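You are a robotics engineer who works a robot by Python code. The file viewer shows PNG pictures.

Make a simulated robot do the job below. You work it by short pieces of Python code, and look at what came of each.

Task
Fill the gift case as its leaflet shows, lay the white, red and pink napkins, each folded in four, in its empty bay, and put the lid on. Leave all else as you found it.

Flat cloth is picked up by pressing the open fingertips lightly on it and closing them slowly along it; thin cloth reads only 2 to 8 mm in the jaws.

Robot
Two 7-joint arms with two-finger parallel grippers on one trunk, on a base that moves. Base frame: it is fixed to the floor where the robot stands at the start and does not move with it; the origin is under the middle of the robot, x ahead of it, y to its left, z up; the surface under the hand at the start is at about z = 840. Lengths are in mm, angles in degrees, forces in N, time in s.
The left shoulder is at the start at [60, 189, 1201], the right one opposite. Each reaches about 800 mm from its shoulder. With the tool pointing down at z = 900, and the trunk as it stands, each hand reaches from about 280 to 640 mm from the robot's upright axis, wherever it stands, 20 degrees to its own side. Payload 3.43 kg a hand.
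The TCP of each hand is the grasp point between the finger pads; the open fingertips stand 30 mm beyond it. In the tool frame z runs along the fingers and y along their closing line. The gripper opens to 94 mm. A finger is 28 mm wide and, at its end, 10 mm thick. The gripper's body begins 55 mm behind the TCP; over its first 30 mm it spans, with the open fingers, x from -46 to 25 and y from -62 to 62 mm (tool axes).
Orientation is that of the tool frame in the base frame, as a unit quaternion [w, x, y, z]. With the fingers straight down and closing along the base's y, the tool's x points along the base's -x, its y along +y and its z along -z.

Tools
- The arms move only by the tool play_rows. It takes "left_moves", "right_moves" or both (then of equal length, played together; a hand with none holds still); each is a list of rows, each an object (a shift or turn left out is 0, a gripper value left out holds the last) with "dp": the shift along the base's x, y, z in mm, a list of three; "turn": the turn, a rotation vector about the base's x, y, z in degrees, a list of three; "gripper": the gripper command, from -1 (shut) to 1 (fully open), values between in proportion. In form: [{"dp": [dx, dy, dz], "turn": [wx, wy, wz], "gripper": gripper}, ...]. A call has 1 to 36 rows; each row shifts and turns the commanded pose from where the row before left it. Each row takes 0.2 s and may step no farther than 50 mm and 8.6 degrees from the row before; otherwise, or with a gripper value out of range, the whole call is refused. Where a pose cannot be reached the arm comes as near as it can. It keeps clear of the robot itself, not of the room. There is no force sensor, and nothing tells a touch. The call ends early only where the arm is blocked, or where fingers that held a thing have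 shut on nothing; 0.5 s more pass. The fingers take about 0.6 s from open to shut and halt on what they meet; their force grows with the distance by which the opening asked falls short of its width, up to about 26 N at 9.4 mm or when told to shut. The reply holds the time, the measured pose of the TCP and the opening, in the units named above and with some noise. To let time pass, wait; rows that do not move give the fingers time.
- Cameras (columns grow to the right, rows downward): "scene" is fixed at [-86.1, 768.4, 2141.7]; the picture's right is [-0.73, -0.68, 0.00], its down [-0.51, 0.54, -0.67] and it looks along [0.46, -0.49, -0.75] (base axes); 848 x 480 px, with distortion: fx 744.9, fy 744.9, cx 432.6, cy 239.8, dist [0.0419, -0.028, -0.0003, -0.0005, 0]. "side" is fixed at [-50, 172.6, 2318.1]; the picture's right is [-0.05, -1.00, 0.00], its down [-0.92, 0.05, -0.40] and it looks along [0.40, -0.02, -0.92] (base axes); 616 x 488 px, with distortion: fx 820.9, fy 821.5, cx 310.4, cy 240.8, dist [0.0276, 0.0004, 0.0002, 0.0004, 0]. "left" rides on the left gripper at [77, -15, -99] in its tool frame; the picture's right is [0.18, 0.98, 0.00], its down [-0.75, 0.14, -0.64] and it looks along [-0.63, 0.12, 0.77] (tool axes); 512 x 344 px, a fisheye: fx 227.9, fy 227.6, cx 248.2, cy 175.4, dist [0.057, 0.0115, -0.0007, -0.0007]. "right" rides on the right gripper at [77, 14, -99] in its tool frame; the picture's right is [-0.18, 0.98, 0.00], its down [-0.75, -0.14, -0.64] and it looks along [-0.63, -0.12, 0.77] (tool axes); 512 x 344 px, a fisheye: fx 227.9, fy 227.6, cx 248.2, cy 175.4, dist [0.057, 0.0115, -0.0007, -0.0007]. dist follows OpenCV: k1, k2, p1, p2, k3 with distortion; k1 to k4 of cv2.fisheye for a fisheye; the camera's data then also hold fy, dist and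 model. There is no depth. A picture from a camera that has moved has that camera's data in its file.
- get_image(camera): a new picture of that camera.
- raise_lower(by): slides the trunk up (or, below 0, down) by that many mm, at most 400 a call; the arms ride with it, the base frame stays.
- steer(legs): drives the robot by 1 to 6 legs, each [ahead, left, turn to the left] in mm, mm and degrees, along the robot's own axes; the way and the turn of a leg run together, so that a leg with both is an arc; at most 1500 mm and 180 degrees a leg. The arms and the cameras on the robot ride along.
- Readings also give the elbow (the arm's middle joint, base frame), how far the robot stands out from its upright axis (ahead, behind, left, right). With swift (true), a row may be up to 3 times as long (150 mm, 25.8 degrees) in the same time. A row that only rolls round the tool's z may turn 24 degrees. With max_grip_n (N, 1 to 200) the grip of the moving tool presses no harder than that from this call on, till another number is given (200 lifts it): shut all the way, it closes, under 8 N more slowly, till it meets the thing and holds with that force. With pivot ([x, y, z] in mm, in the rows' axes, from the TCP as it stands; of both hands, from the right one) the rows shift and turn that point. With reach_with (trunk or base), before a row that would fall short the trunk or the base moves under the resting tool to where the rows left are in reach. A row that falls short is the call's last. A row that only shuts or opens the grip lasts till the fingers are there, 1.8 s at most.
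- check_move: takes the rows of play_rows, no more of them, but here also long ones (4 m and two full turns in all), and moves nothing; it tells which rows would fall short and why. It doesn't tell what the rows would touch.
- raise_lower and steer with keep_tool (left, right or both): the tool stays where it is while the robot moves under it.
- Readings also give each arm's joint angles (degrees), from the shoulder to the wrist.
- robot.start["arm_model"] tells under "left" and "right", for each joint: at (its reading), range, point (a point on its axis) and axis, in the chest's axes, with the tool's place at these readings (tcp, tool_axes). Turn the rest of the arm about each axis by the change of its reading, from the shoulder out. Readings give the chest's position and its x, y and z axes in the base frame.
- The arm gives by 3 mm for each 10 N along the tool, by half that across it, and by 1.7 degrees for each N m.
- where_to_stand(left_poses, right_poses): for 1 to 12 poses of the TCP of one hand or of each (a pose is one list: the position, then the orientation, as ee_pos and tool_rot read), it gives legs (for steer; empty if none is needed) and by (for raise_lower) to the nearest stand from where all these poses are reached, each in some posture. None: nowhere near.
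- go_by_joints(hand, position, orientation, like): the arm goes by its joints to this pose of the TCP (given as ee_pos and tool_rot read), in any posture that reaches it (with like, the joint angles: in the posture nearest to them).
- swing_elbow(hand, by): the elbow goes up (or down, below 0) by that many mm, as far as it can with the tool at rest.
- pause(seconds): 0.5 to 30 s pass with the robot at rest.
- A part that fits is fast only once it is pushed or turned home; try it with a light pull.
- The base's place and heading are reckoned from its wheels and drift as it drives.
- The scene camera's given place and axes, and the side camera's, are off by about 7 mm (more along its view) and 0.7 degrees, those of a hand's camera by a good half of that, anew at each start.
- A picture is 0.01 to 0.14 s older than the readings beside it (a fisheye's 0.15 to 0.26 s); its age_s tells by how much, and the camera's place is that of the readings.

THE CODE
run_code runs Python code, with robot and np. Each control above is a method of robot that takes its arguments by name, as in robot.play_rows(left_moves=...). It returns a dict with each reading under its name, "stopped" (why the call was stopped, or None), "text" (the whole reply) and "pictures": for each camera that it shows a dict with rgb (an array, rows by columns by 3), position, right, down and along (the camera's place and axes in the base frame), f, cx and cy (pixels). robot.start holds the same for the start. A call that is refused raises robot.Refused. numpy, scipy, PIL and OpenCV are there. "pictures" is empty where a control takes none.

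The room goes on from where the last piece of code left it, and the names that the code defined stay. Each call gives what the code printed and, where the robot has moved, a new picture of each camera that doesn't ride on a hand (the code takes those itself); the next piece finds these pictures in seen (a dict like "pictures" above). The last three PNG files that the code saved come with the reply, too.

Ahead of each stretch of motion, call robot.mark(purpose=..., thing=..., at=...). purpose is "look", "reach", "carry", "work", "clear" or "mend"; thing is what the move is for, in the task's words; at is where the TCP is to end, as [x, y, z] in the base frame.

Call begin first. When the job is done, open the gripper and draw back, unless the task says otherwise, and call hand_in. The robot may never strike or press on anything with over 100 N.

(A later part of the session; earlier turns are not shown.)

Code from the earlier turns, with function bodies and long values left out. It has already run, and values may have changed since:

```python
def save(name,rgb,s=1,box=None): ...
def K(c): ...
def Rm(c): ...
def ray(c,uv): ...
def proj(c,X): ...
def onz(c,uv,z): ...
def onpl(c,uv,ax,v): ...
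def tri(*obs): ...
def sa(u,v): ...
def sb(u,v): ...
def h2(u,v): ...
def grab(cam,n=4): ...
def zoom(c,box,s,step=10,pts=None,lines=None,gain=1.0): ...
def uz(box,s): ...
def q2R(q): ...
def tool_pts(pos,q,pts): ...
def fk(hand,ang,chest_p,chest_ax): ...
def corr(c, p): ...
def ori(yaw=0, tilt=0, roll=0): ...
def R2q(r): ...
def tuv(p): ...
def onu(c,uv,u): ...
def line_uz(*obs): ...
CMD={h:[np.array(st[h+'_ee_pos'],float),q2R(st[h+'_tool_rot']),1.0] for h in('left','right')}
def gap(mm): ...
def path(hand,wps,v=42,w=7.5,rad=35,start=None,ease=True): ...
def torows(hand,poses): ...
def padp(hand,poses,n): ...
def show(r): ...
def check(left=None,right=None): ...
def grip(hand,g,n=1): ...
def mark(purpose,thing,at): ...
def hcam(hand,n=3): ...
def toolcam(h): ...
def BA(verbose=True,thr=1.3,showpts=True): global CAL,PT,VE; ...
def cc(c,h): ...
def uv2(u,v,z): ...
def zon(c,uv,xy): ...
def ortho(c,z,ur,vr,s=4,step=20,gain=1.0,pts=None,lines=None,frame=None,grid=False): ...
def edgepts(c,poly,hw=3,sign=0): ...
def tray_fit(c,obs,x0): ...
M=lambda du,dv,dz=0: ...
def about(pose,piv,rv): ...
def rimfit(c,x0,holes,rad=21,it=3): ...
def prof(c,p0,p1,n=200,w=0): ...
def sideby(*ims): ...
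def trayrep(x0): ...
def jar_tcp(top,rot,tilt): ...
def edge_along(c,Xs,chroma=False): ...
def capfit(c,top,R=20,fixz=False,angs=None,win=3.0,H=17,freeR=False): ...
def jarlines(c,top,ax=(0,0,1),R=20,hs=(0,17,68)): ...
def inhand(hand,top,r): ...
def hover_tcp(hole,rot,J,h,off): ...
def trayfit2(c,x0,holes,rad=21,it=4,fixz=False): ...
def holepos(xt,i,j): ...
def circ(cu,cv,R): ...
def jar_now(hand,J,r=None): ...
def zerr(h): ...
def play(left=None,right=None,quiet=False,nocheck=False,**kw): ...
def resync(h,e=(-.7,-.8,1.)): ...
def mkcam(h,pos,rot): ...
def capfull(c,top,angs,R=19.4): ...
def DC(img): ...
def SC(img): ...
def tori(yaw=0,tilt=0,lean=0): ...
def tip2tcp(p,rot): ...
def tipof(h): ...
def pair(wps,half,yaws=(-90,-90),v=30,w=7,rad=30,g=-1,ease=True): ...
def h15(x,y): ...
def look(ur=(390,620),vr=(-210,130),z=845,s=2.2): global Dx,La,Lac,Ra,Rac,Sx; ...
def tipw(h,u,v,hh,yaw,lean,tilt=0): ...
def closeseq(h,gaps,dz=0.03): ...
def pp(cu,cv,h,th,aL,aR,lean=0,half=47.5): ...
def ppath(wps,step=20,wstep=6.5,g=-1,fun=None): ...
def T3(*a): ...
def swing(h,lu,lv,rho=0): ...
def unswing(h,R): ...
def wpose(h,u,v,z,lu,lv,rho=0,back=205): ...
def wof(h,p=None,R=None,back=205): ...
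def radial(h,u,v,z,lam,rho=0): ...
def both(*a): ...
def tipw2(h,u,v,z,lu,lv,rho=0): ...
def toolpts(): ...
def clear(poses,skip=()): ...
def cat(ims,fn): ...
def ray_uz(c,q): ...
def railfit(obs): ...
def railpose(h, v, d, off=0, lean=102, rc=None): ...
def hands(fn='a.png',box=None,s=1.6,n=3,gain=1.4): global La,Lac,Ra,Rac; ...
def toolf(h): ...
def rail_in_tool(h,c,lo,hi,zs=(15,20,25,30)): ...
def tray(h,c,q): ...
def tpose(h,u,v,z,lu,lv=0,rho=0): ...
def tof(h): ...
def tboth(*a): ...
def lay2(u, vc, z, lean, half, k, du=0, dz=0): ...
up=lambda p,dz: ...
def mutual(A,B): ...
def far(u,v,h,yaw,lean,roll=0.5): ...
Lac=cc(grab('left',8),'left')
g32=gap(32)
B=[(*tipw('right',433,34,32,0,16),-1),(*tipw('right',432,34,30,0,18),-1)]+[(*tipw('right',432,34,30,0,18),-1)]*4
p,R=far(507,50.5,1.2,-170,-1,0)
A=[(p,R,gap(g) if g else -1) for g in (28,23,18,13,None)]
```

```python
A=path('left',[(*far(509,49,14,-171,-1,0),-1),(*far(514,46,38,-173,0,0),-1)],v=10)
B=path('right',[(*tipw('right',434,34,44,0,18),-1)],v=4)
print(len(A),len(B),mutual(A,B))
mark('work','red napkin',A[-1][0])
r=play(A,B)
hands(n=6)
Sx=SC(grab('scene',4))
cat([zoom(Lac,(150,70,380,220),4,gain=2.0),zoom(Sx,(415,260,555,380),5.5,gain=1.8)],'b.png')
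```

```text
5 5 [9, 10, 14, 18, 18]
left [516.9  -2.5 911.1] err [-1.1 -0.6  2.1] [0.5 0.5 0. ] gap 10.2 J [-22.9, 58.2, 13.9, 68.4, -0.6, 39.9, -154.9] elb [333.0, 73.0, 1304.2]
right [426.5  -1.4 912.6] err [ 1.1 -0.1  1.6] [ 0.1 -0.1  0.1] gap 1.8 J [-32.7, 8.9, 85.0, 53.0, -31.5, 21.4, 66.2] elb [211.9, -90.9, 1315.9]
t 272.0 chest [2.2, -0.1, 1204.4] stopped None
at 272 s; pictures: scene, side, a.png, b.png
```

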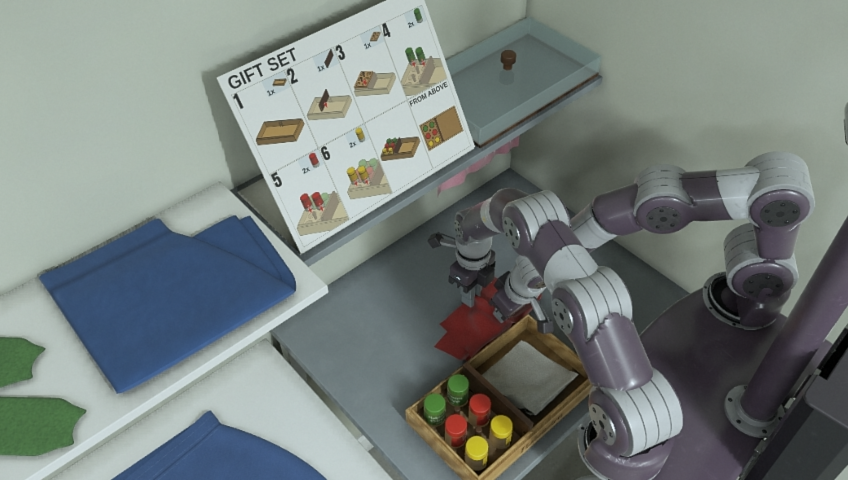

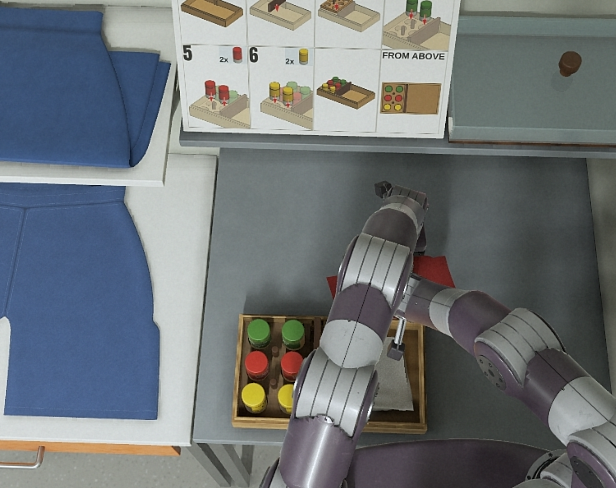

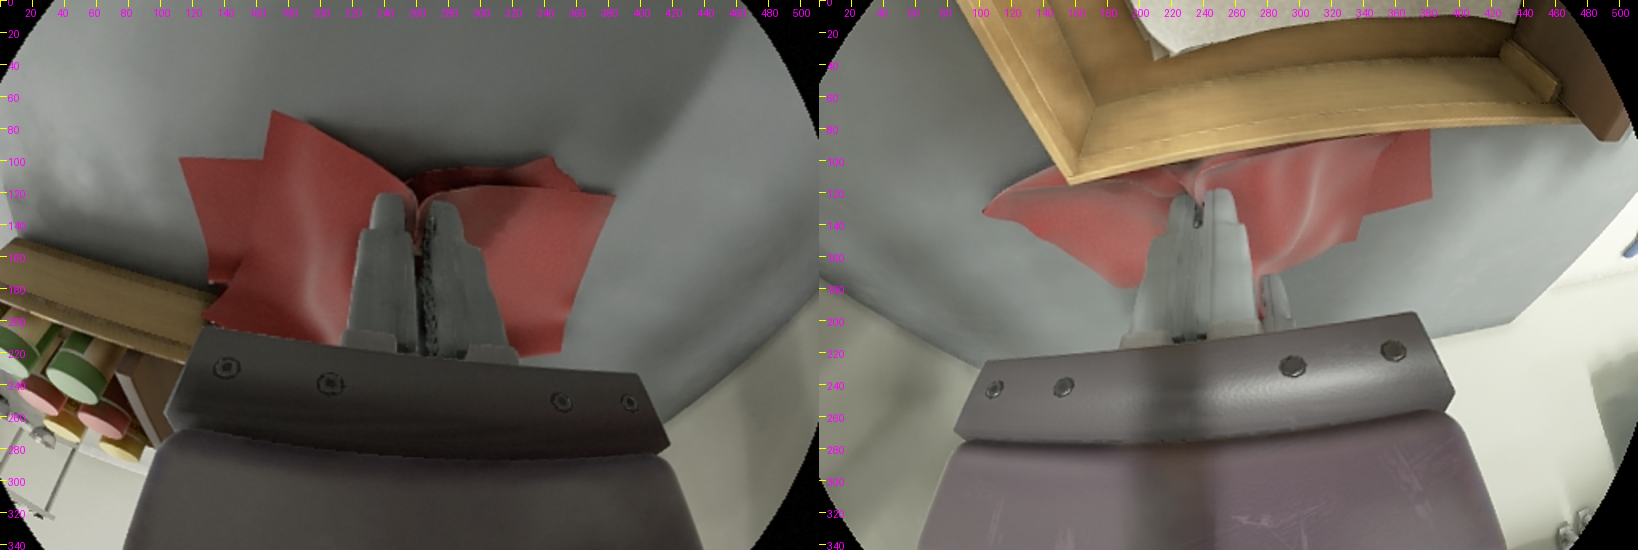

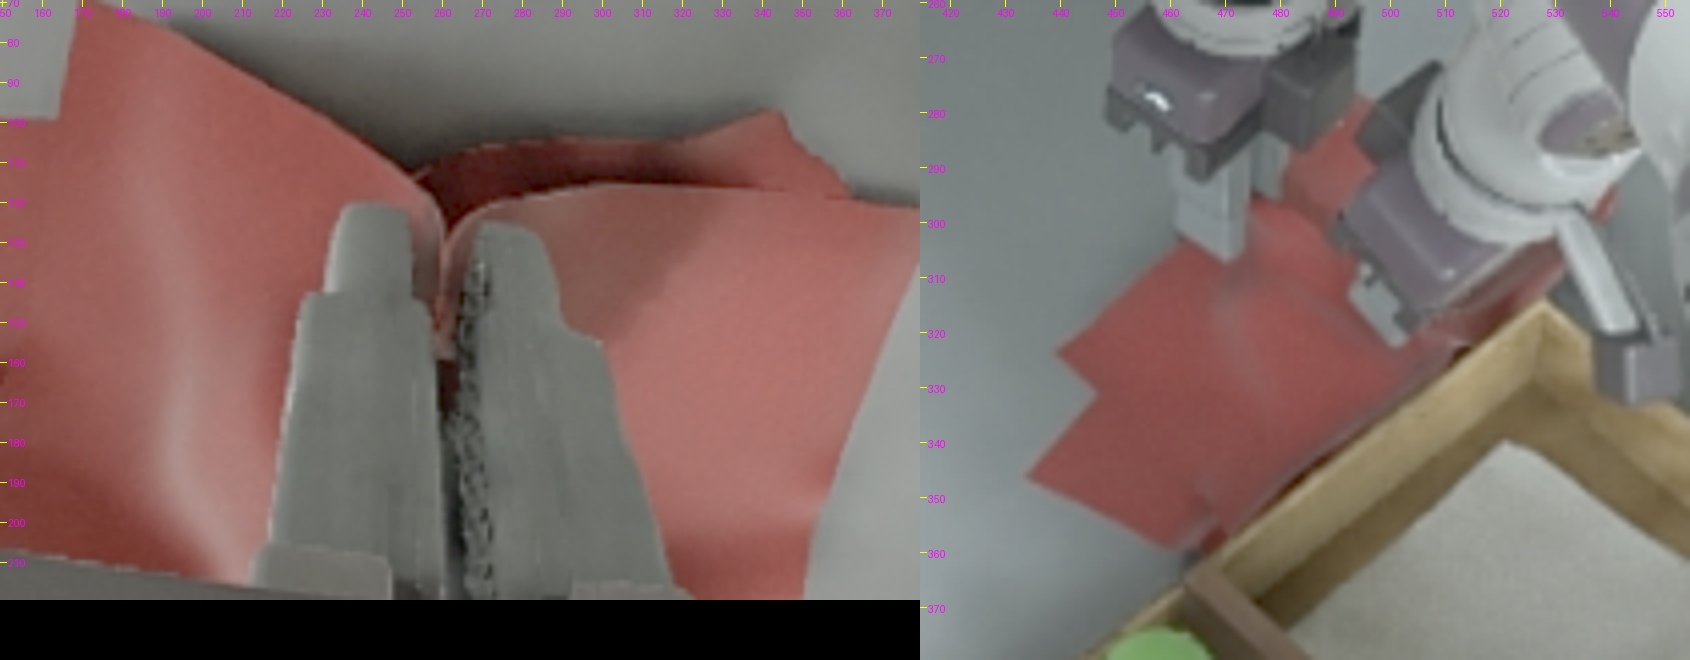

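```python
Lac=cc(grab('left',8),'left')
ortho(Lac,843,(475,565),(-70,180),s=6.5,gain=2.2,step=10).save('a.png')
zoom(Lac,(215,90,305,160),12,gain=2.6).save('b.png')
Dx=DC(grab('side',6)); Sx=SC(grab('scene',6))
cat([ortho(Dx,843,(390,580),(-120,200),s=2.6,gain=1.6),ortho(Sx,843,(390,580),(-120,200),s=2.6,gain=1.6)],'c.png')
```

```text
at 272 s; pictures: a.png, b.png, c.png
```

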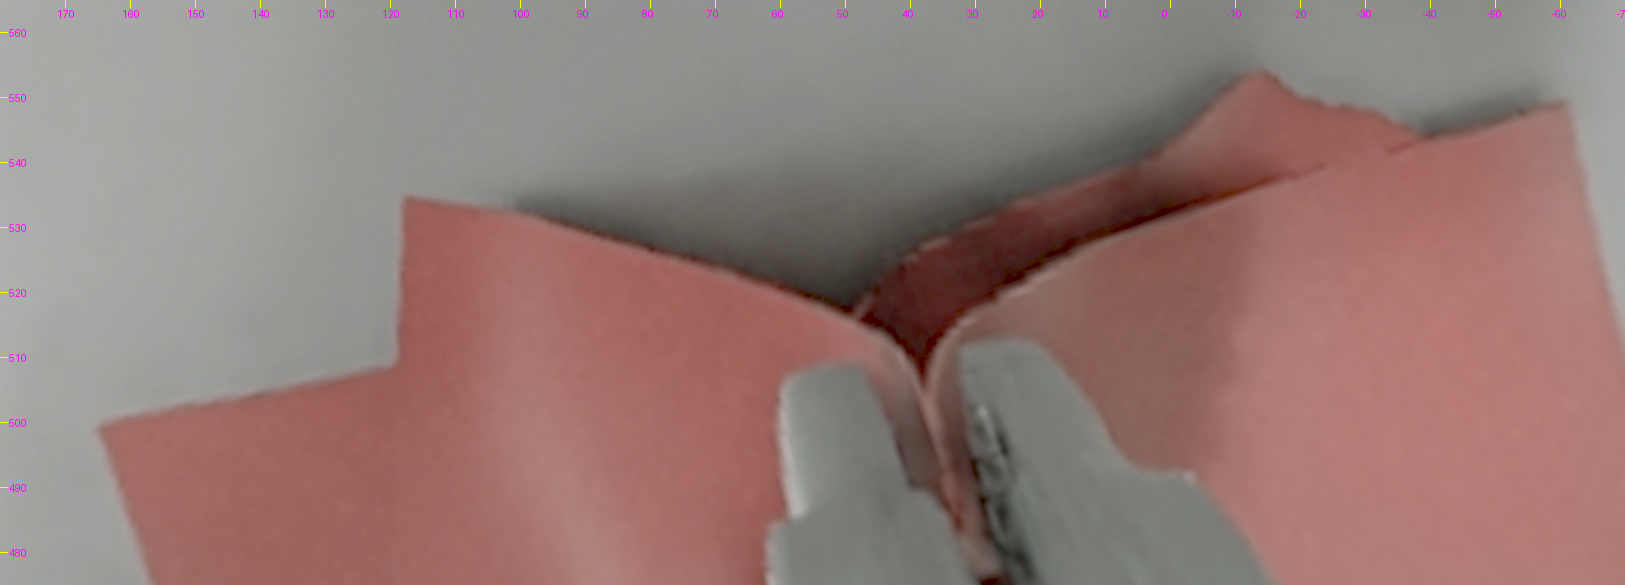

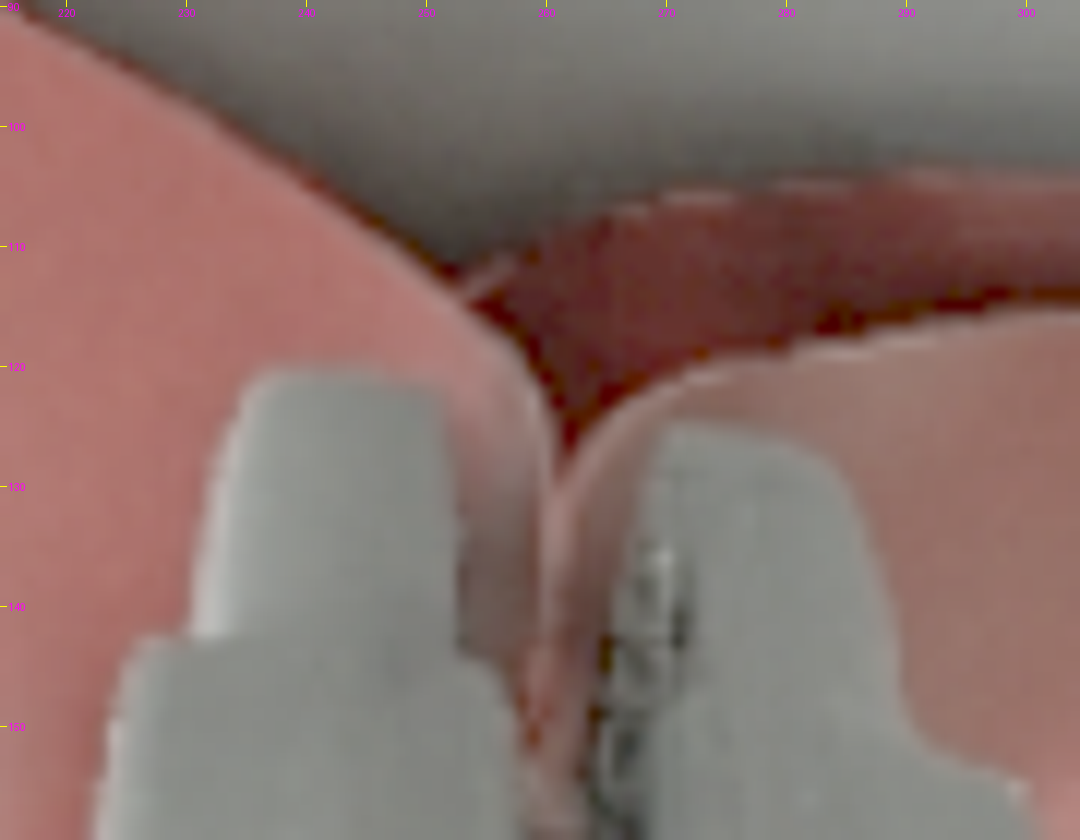

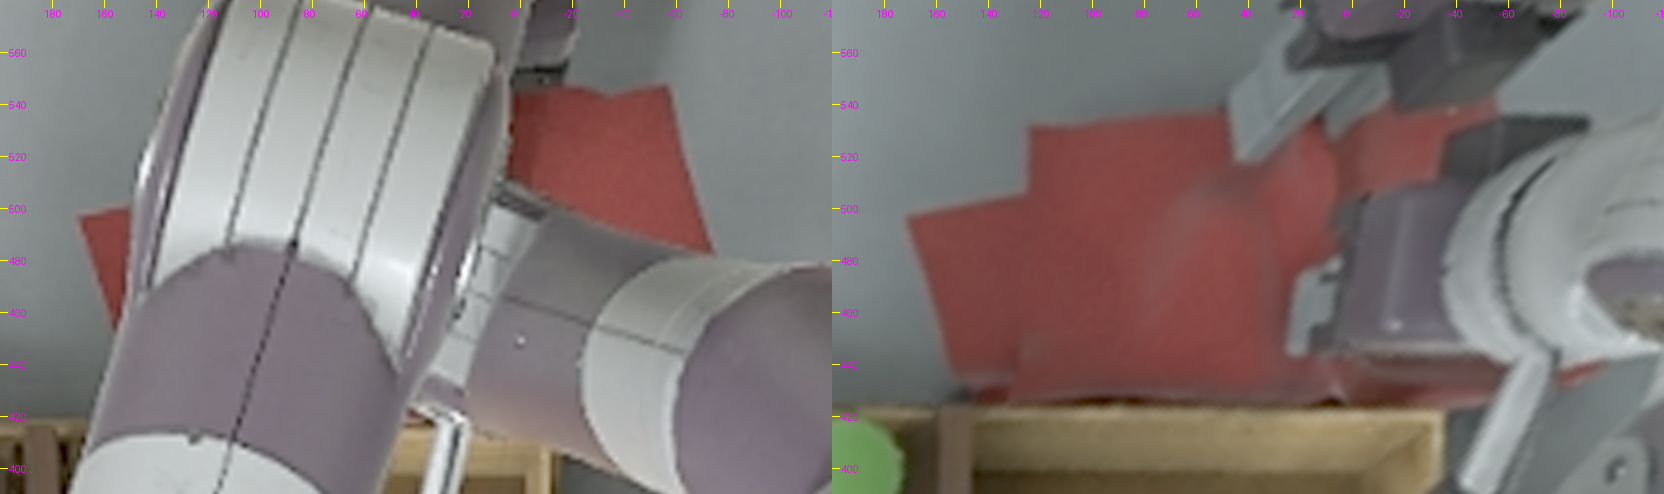

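```python
g24=gap(24)
A=[(*far(511,50,32,-171,0,0),-1),(*far(509,52,25,-170,0,0),-1),(*far(508,52.5,21,-170,0,0),g24),(*far(507,52.5,12,-170,0,0),g24),(*far(506,52.5,4,-170,0,0),g24),(*far(506,52.5,-0.6,-170,0,0),g24),(*far(506,52.5,-0.6,-170,0,0),g24)]
A+=[(*far(506,52.5,-0.6,-170,0,0),gap(g)) for g in (36,48,60,68)]
B=[(*tipw('right',433,34,h,0,18),-1) for h in (40,35,32,30,30)]
B+=[B[-1]]*(len(A)-len(B))
print(mutual(A,B))
mark('mend','red napkin',A[-1][0])
r=play(A,B,max_grip_n=25)
hands(n=6)
cat([zoom(Lac,(170,80,360,200),5,gain=2.2),ortho(Lac,843,(480,570),(-90,190),s=2.8,gain=2.0,step=20)],'b.png')
```

```text
[17, 15, 13, 8, 7, 10, 10, 10, 10, 10, 10]
left [510.3   4.  874.8] err [-0.4 -1.4  4.4] [ 0.2  0.2 -0.1] gap 67.8 J [-22.4, 61.4, 15.8, 67.7, -0.2, 35.3, -152.8] elb [338.9, 73.9, 1281.9]
right [425.   -1.3 898.7] err [ 0.6 -0.1  1.7] [ 0.1  0.  -0. ] gap 1.8 J [-32.7, 11.4, 85.9, 50.9, -32.8, 20.4, 67.7] elb [215.1, -88.9, 1305.9]
t 274.4 chest [1.9, -0.1, 1204.4] stopped None
at 274 s; pictures: scene, side, a.png, b.png
```

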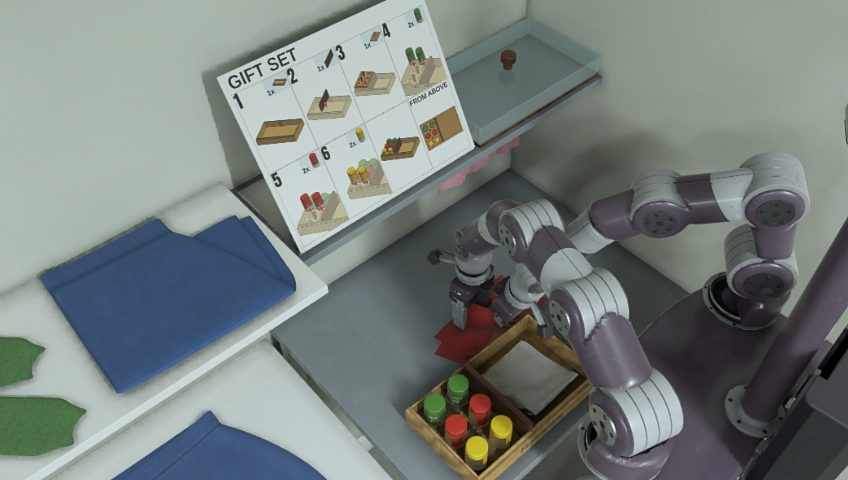

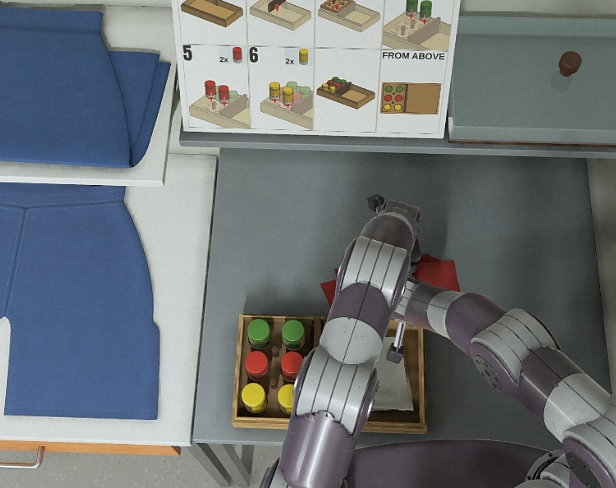

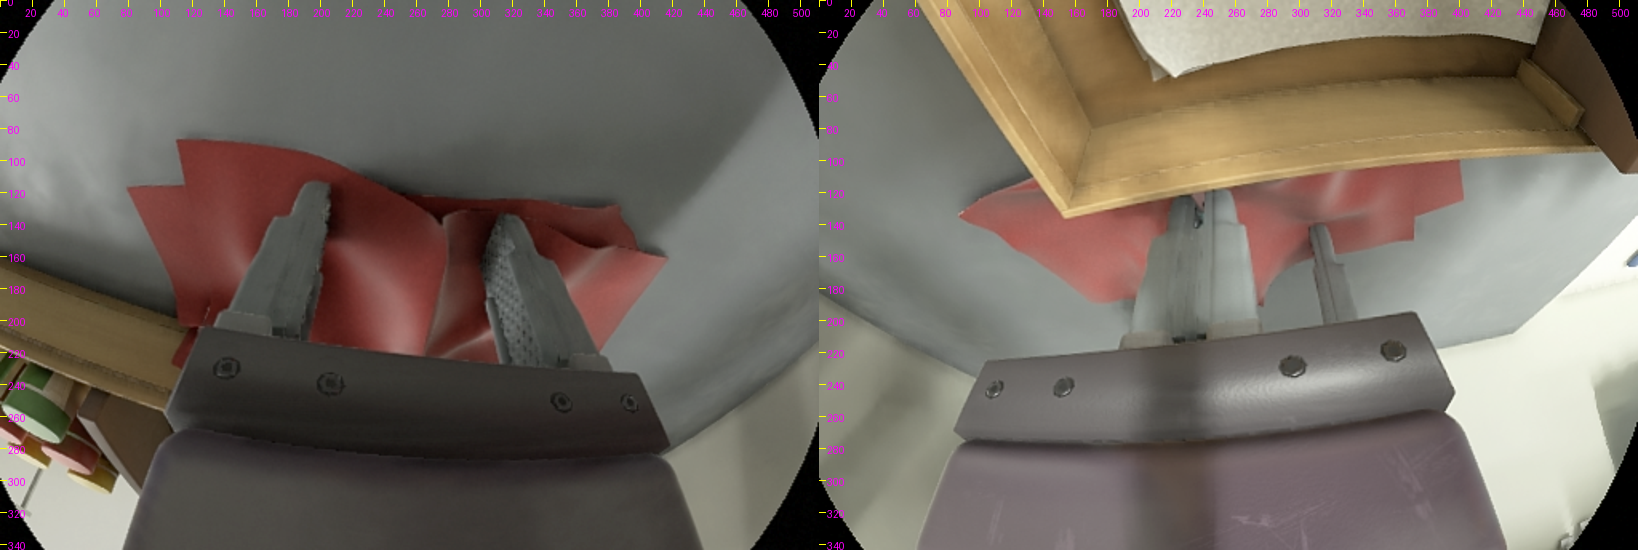

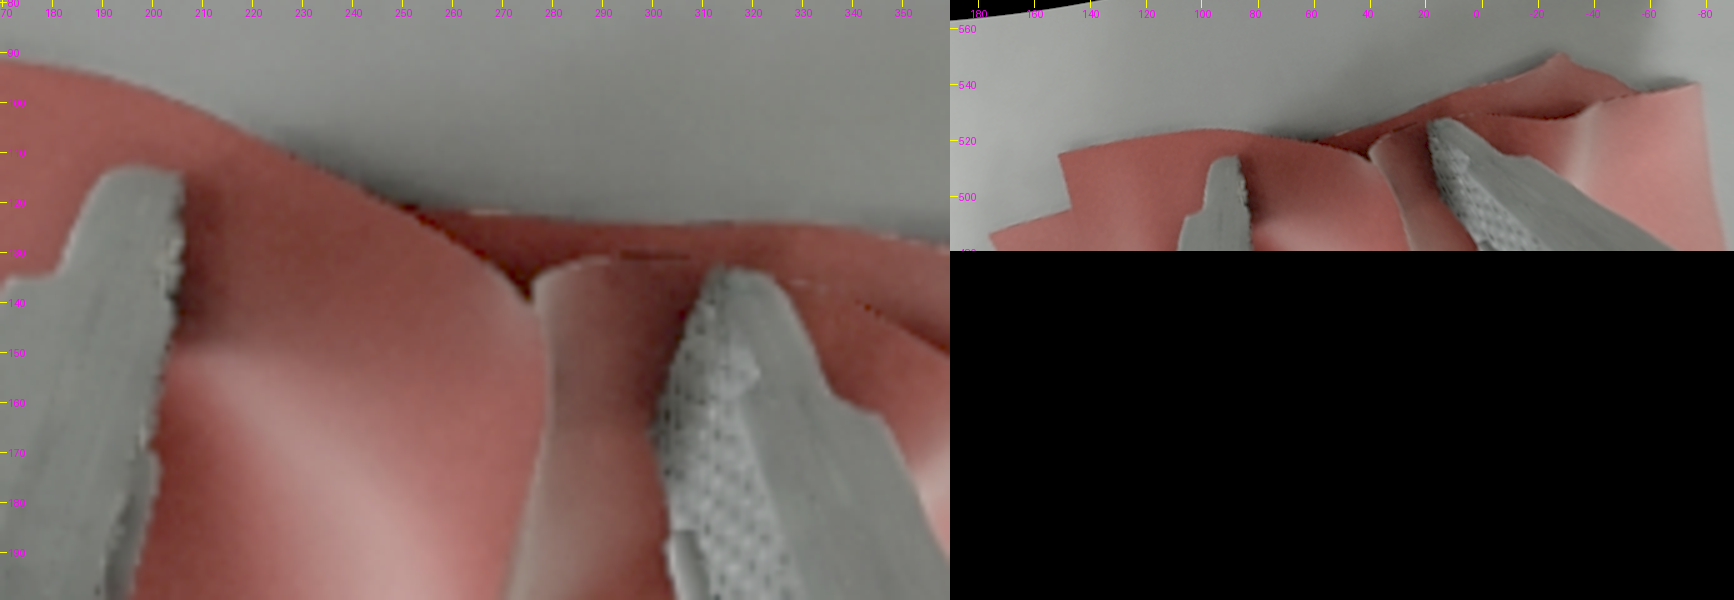

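```python
A=[(*far(506,52.5,-0.6,-170,0,0),gap(g)) for g in (80,90)]
A+=[(*far(506,52,5,-170,0,0),gap(90)),(*far(505.5,48,8,-169,0,0),gap(56)),(*far(505,45,5,-168,0,0),gap(56)),(*far(505,45,-1.2,-168,0,0),gap(56)),(*far(505,45,-1.2,-168,0,0),gap(56))]
print(mutual(A,[CMD['right']]))
mark('mend','red napkin',A[-1][0])
r=play(A,None)
hands(n=6)
cat([zoom(Lac,(170,80,360,200),5,gain=2.2),ortho(Lac,843,(480,570),(-90,190),s=2.8,gain=2.0,step=20)],'b.png')
```

```text
[10, 10, 6, 1, 5, 10, 10]
left [508.2  -2.3 874.8] err [-0.8 -0.3  5. ] [ 0.1  0.2 -0. ] gap 56.3 J [-23.2, 61.6, 15.7, 67.4, -0.1, 35.4, -150.2] elb [337.9, 69.9, 1282.1]
right [424.8  -1.3 899. ] err [ 0.4 -0.1  2. ] [ 0.1  0.  -0. ] gap 1.8 J [-32.7, 11.3, 85.9, 50.9, -32.8, 20.4, 67.8] elb [215.1, -88.9, 1305.9]
t 276.4 chest [2.0, -0.2, 1204.5] stopped None
at 276 s; pictures: scene, side, a.png, b.png
```

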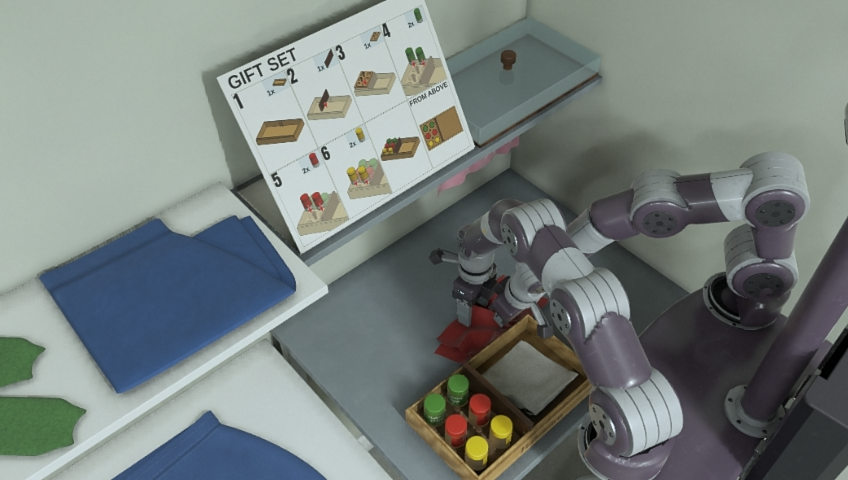

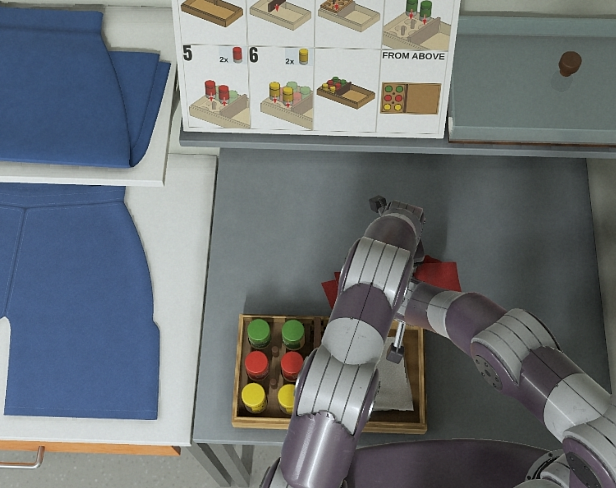

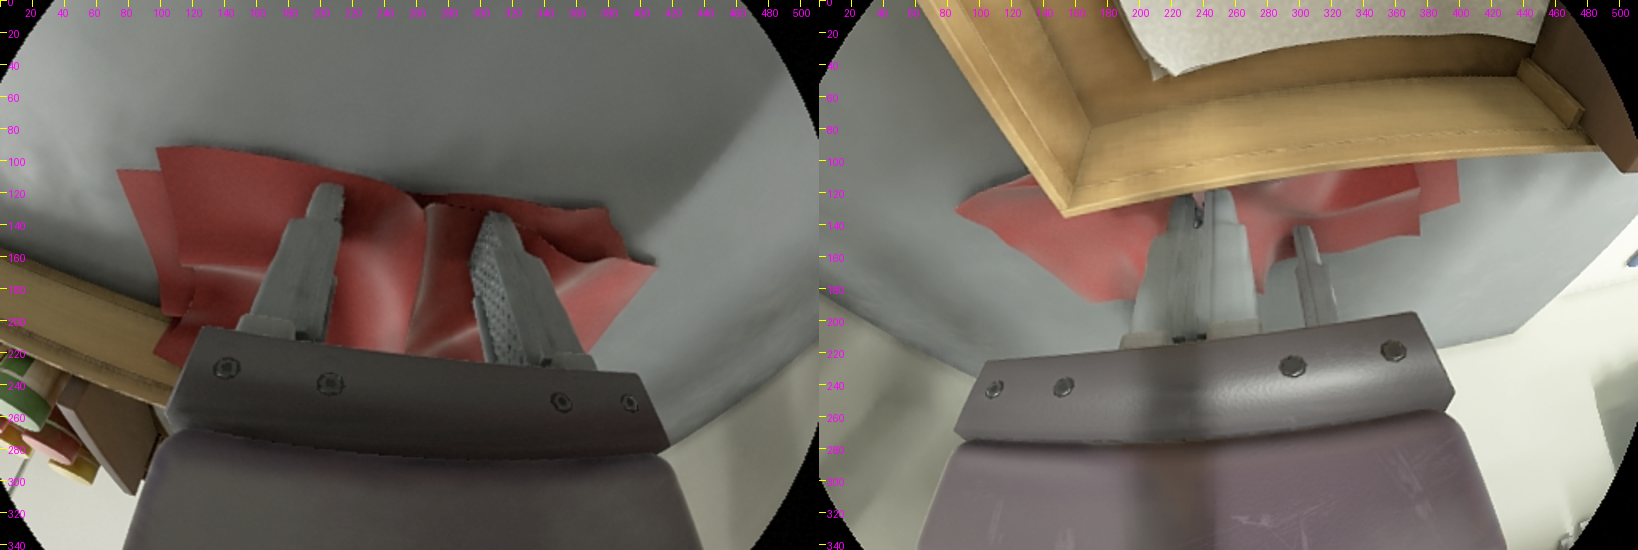

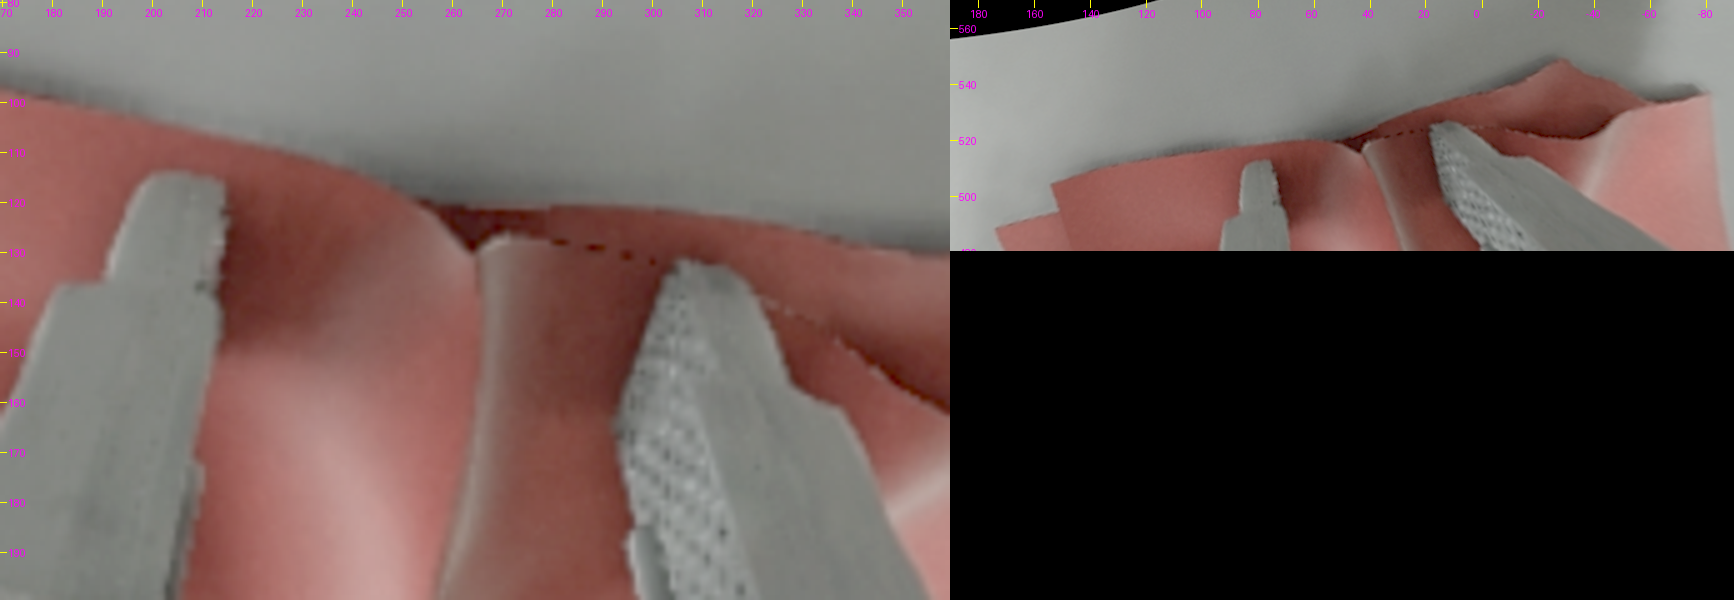

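```python
p,R=far(505,45,-1.2,-168,0,0)
A=[(p,R,gap(g)) for g in (52,52,48,48,44,44,40,40,36,36,32,32,28,28)]
mark('mend','red napkin',A[-1][0])
r=play(A,None)
hands(n=6)
cat([zoom(Lac,(170,80,360,200),5,gain=2.2),ortho(Lac,843,(480,570),(-90,190),s=2.8,gain=2.0,step=20)],'b.png')
```

```text
left [508.6  -2.7 874.9] err [-0.4 -0.7  5.1] [0.2 0.1 0.1] gap 28.5 J [-23.3, 61.7, 15.6, 67.3, -0.4, 35.6, -149.6] elb [338.3, 68.9, 1280.9]
right [424.9  -1.3 898.9] err [ 0.5 -0.1  1.9] [ 0.1  0.  -0. ] gap 1.8 J [-32.7, 11.4, 85.9, 50.9, -32.7, 20.4, 67.7] elb [215.1, -88.9, 1305.9]
t 290.0 chest [2.0, -0.1, 1204.3] stopped None
at 290 s; pictures: scene, side, a.png, b.png
```

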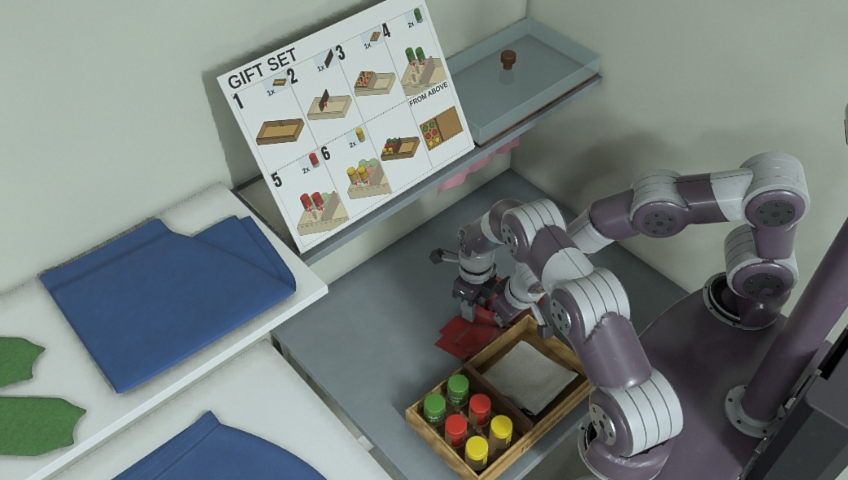

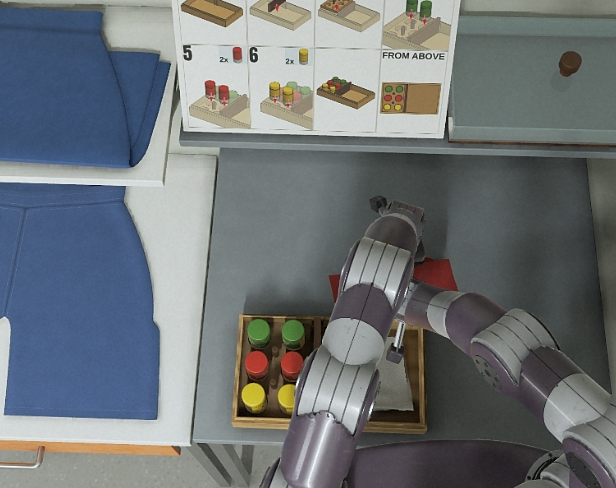

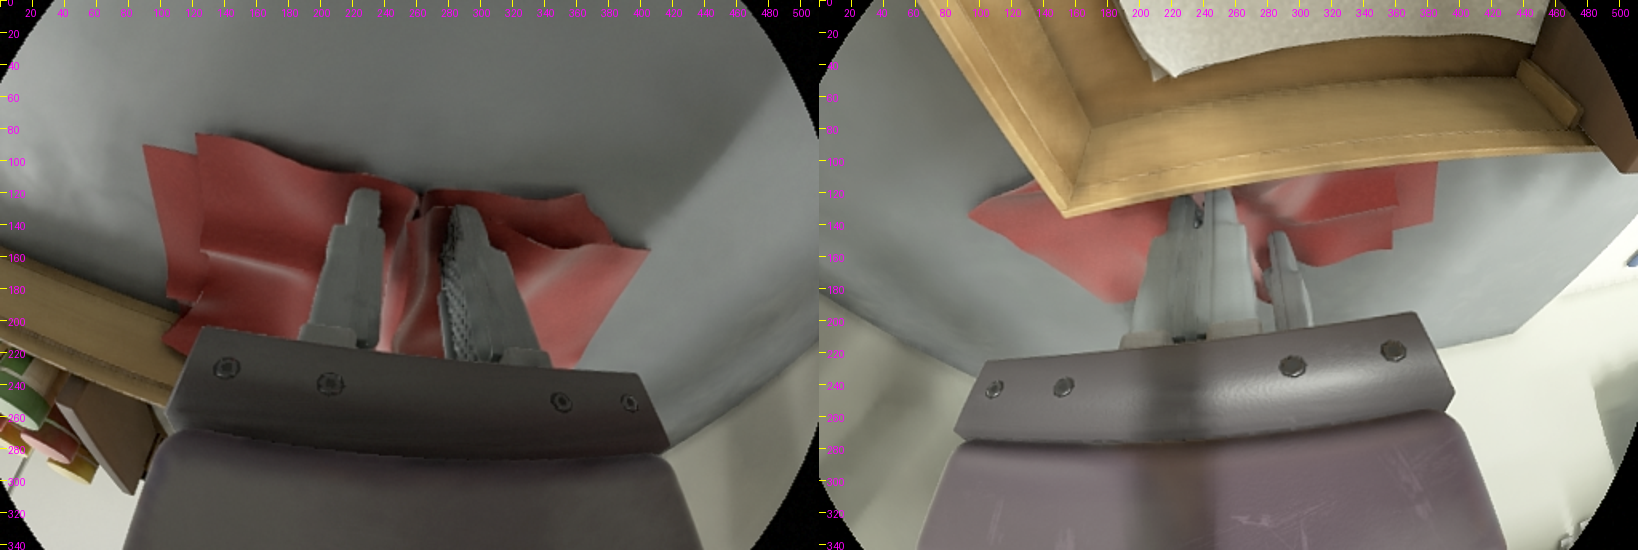

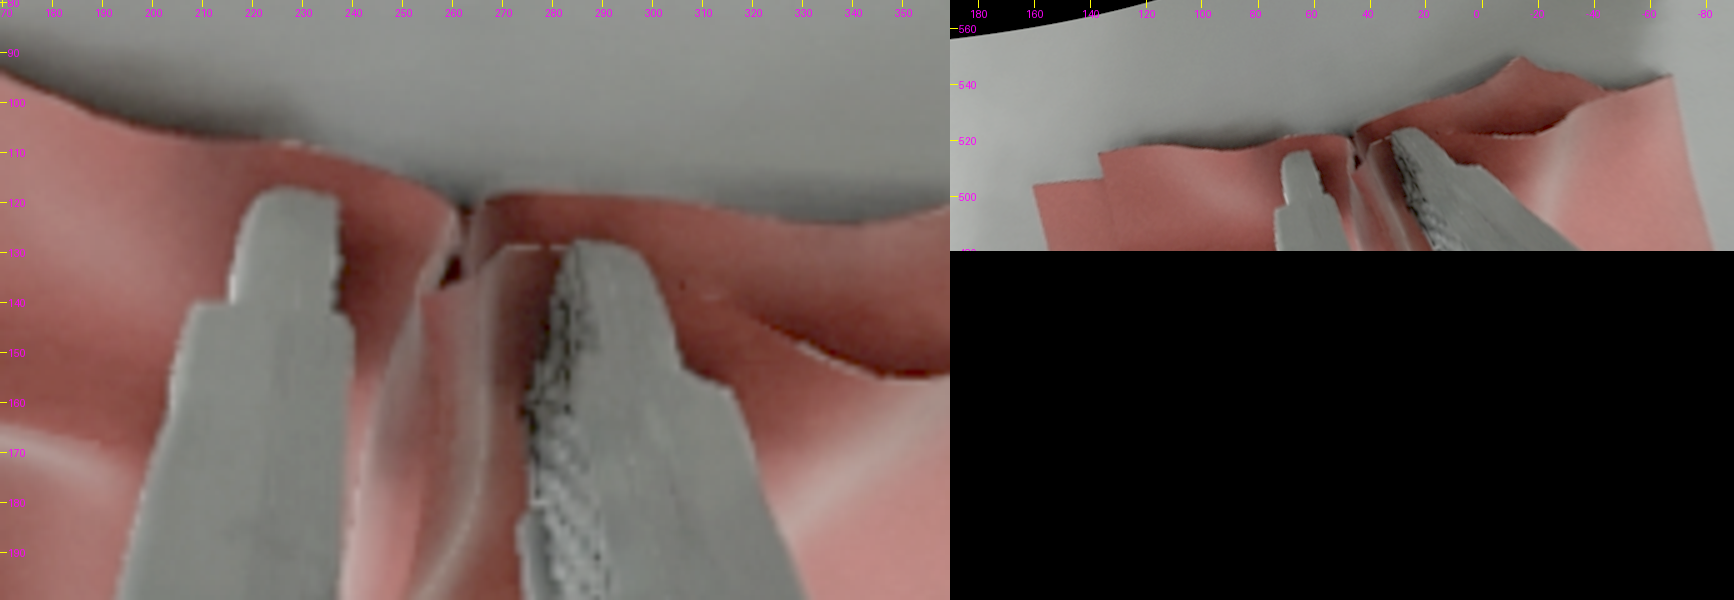

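```python
A=[(p,R,gap(g) if g else -1) for g in (24,20,16,12.5,None)]
r=play(A,None)
hands(n=6)
cat([zoom(Lac,(170,80,360,200),5,gain=2.2),ortho(Lac,843,(480,570),(-90,190),s=2.8,gain=2.0,step=20)],'b.png')
```

```text
left [508.5  -2.7 874.8] err [-0.5 -0.7  5. ] [ 0.3  0.1 -0.3] gap 6.6 J [-23.3, 61.7, 15.6, 67.2, -0.4, 35.6, -150.0] elb [338.3, 68.9, 1280.9]
right [424.9  -1.2 898.9] err [0.5 0.  1.9] [ 0.1  0.  -0. ] gap 1.8 J [-32.7, 11.4, 85.9, 50.9, -32.7, 20.4, 67.7] elb [215.1, -88.9, 1305.9]
t 296.9 chest [2.0, -0.1, 1204.3] stopped None
at 297 s; pictures: scene, side, a.png, b.png
```

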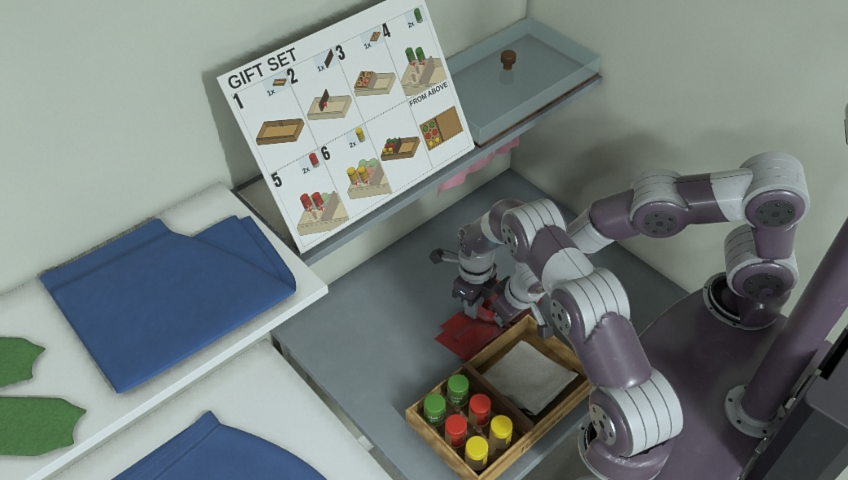

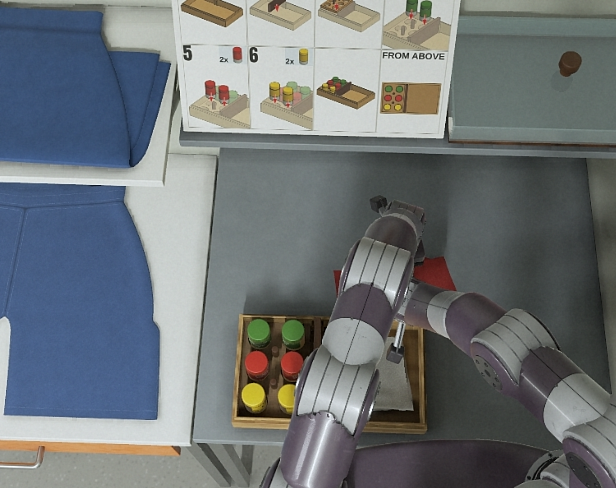

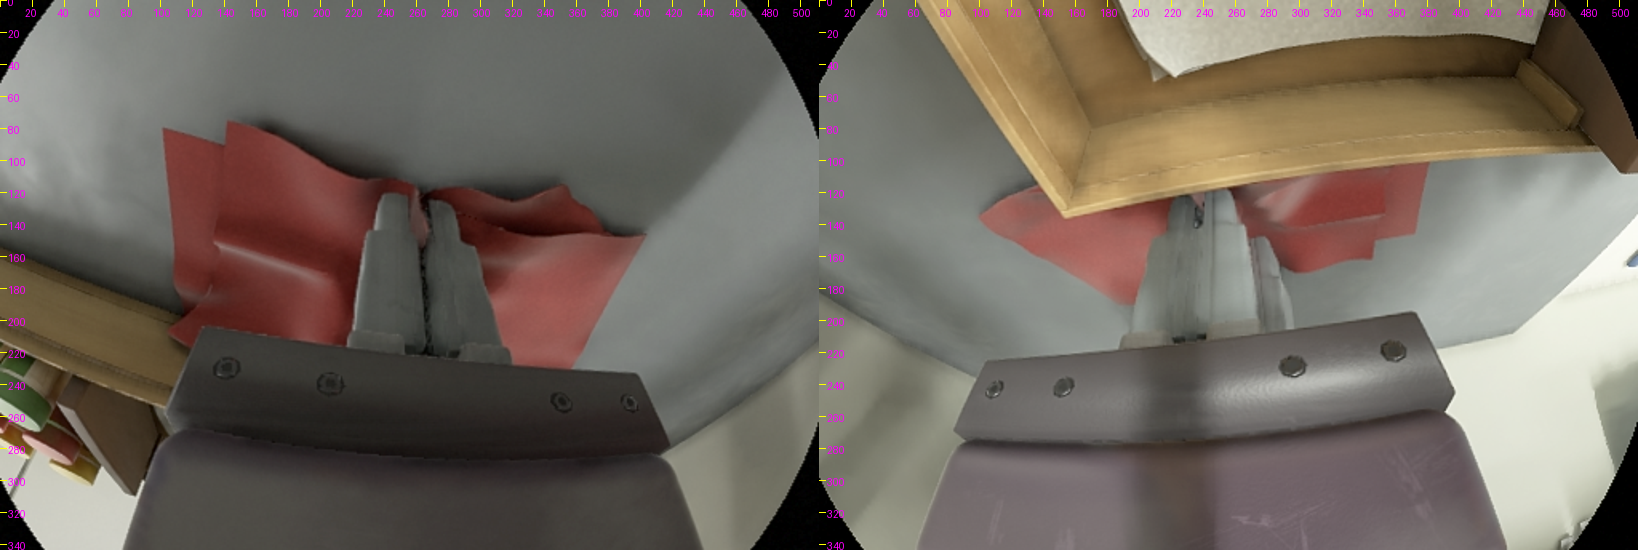

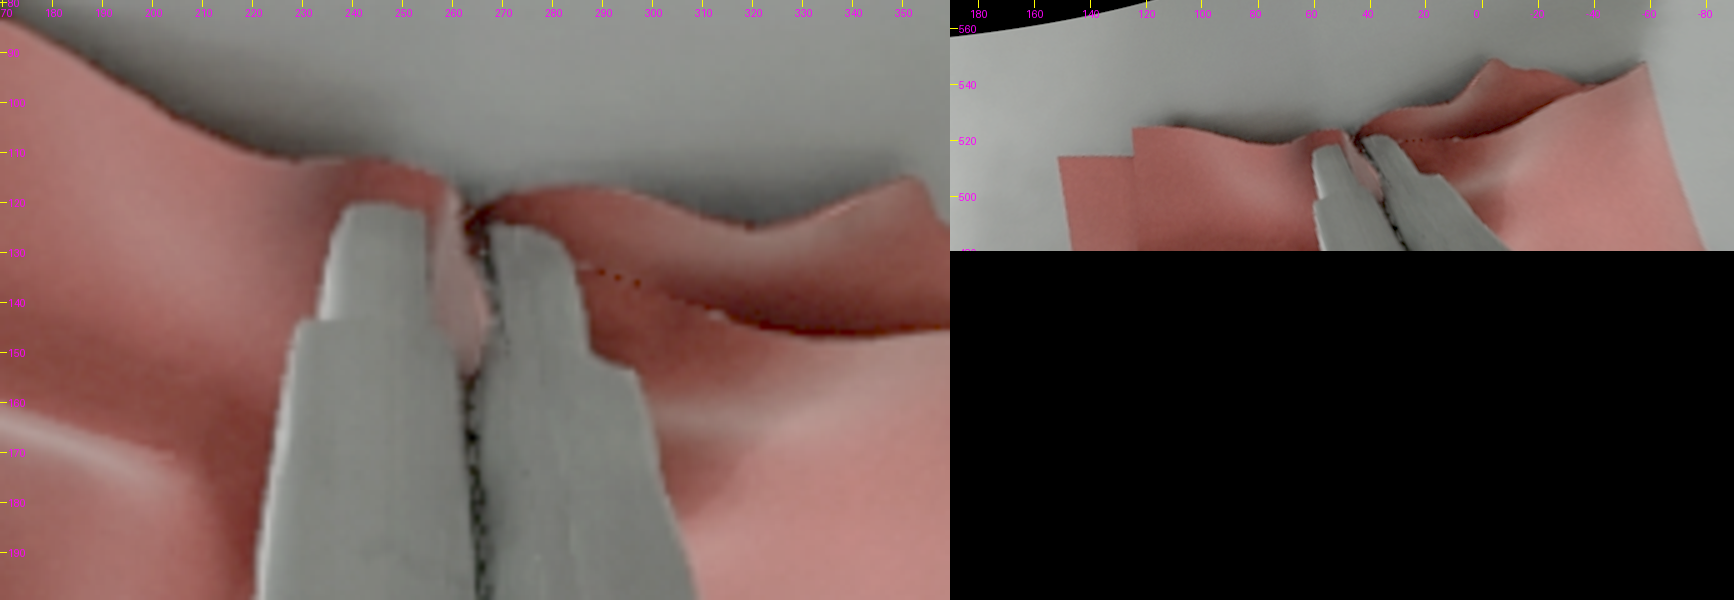

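```python
A=path('left',[(*far(508,45,12,-169,0,0),-1),(*far(515,44,42,-172,1,0),-1)],v=11)
B=path('right',[(*tipw('right',433,33,52,0,18),-1)],v=6)
print(len(A),len(B),mutual(A,B))
mark('work','red napkin',A[-1][0])
r=play(A,B)
hands(n=6)
Sx=SC(grab('scene',4))
cat([zoom(Lac,(150,70,380,220),4,gain=2.0),zoom(Sx,(415,260,555,380),5.5,gain=1.8)],'b.png')
```

```text
6 5 [8, 6, 6, 8, 13, 16]
left [516.4  -4.2 914.7] err [-1.9 -0.2  1.7] [0.1 0.3 0.1] gap 6.6 J [-23.2, 56.7, 14.8, 69.5, -0.7, 38.4, -153.6] elb [330.7, 73.0, 1309.0]
right [426.5  -1.7 921.3] err [2.2 0.5 2.3] [ 0.1 -0.3  0.1] gap 1.8 J [-32.6, 7.2, 84.6, 54.5, -31.0, 21.7, 65.6] elb [209.0, -93.0, 1322.9]
t 298.5 chest [2.5, -0.1, 1204.3] stopped None
at 299 s; pictures: scene, side, a.png, b.png
```

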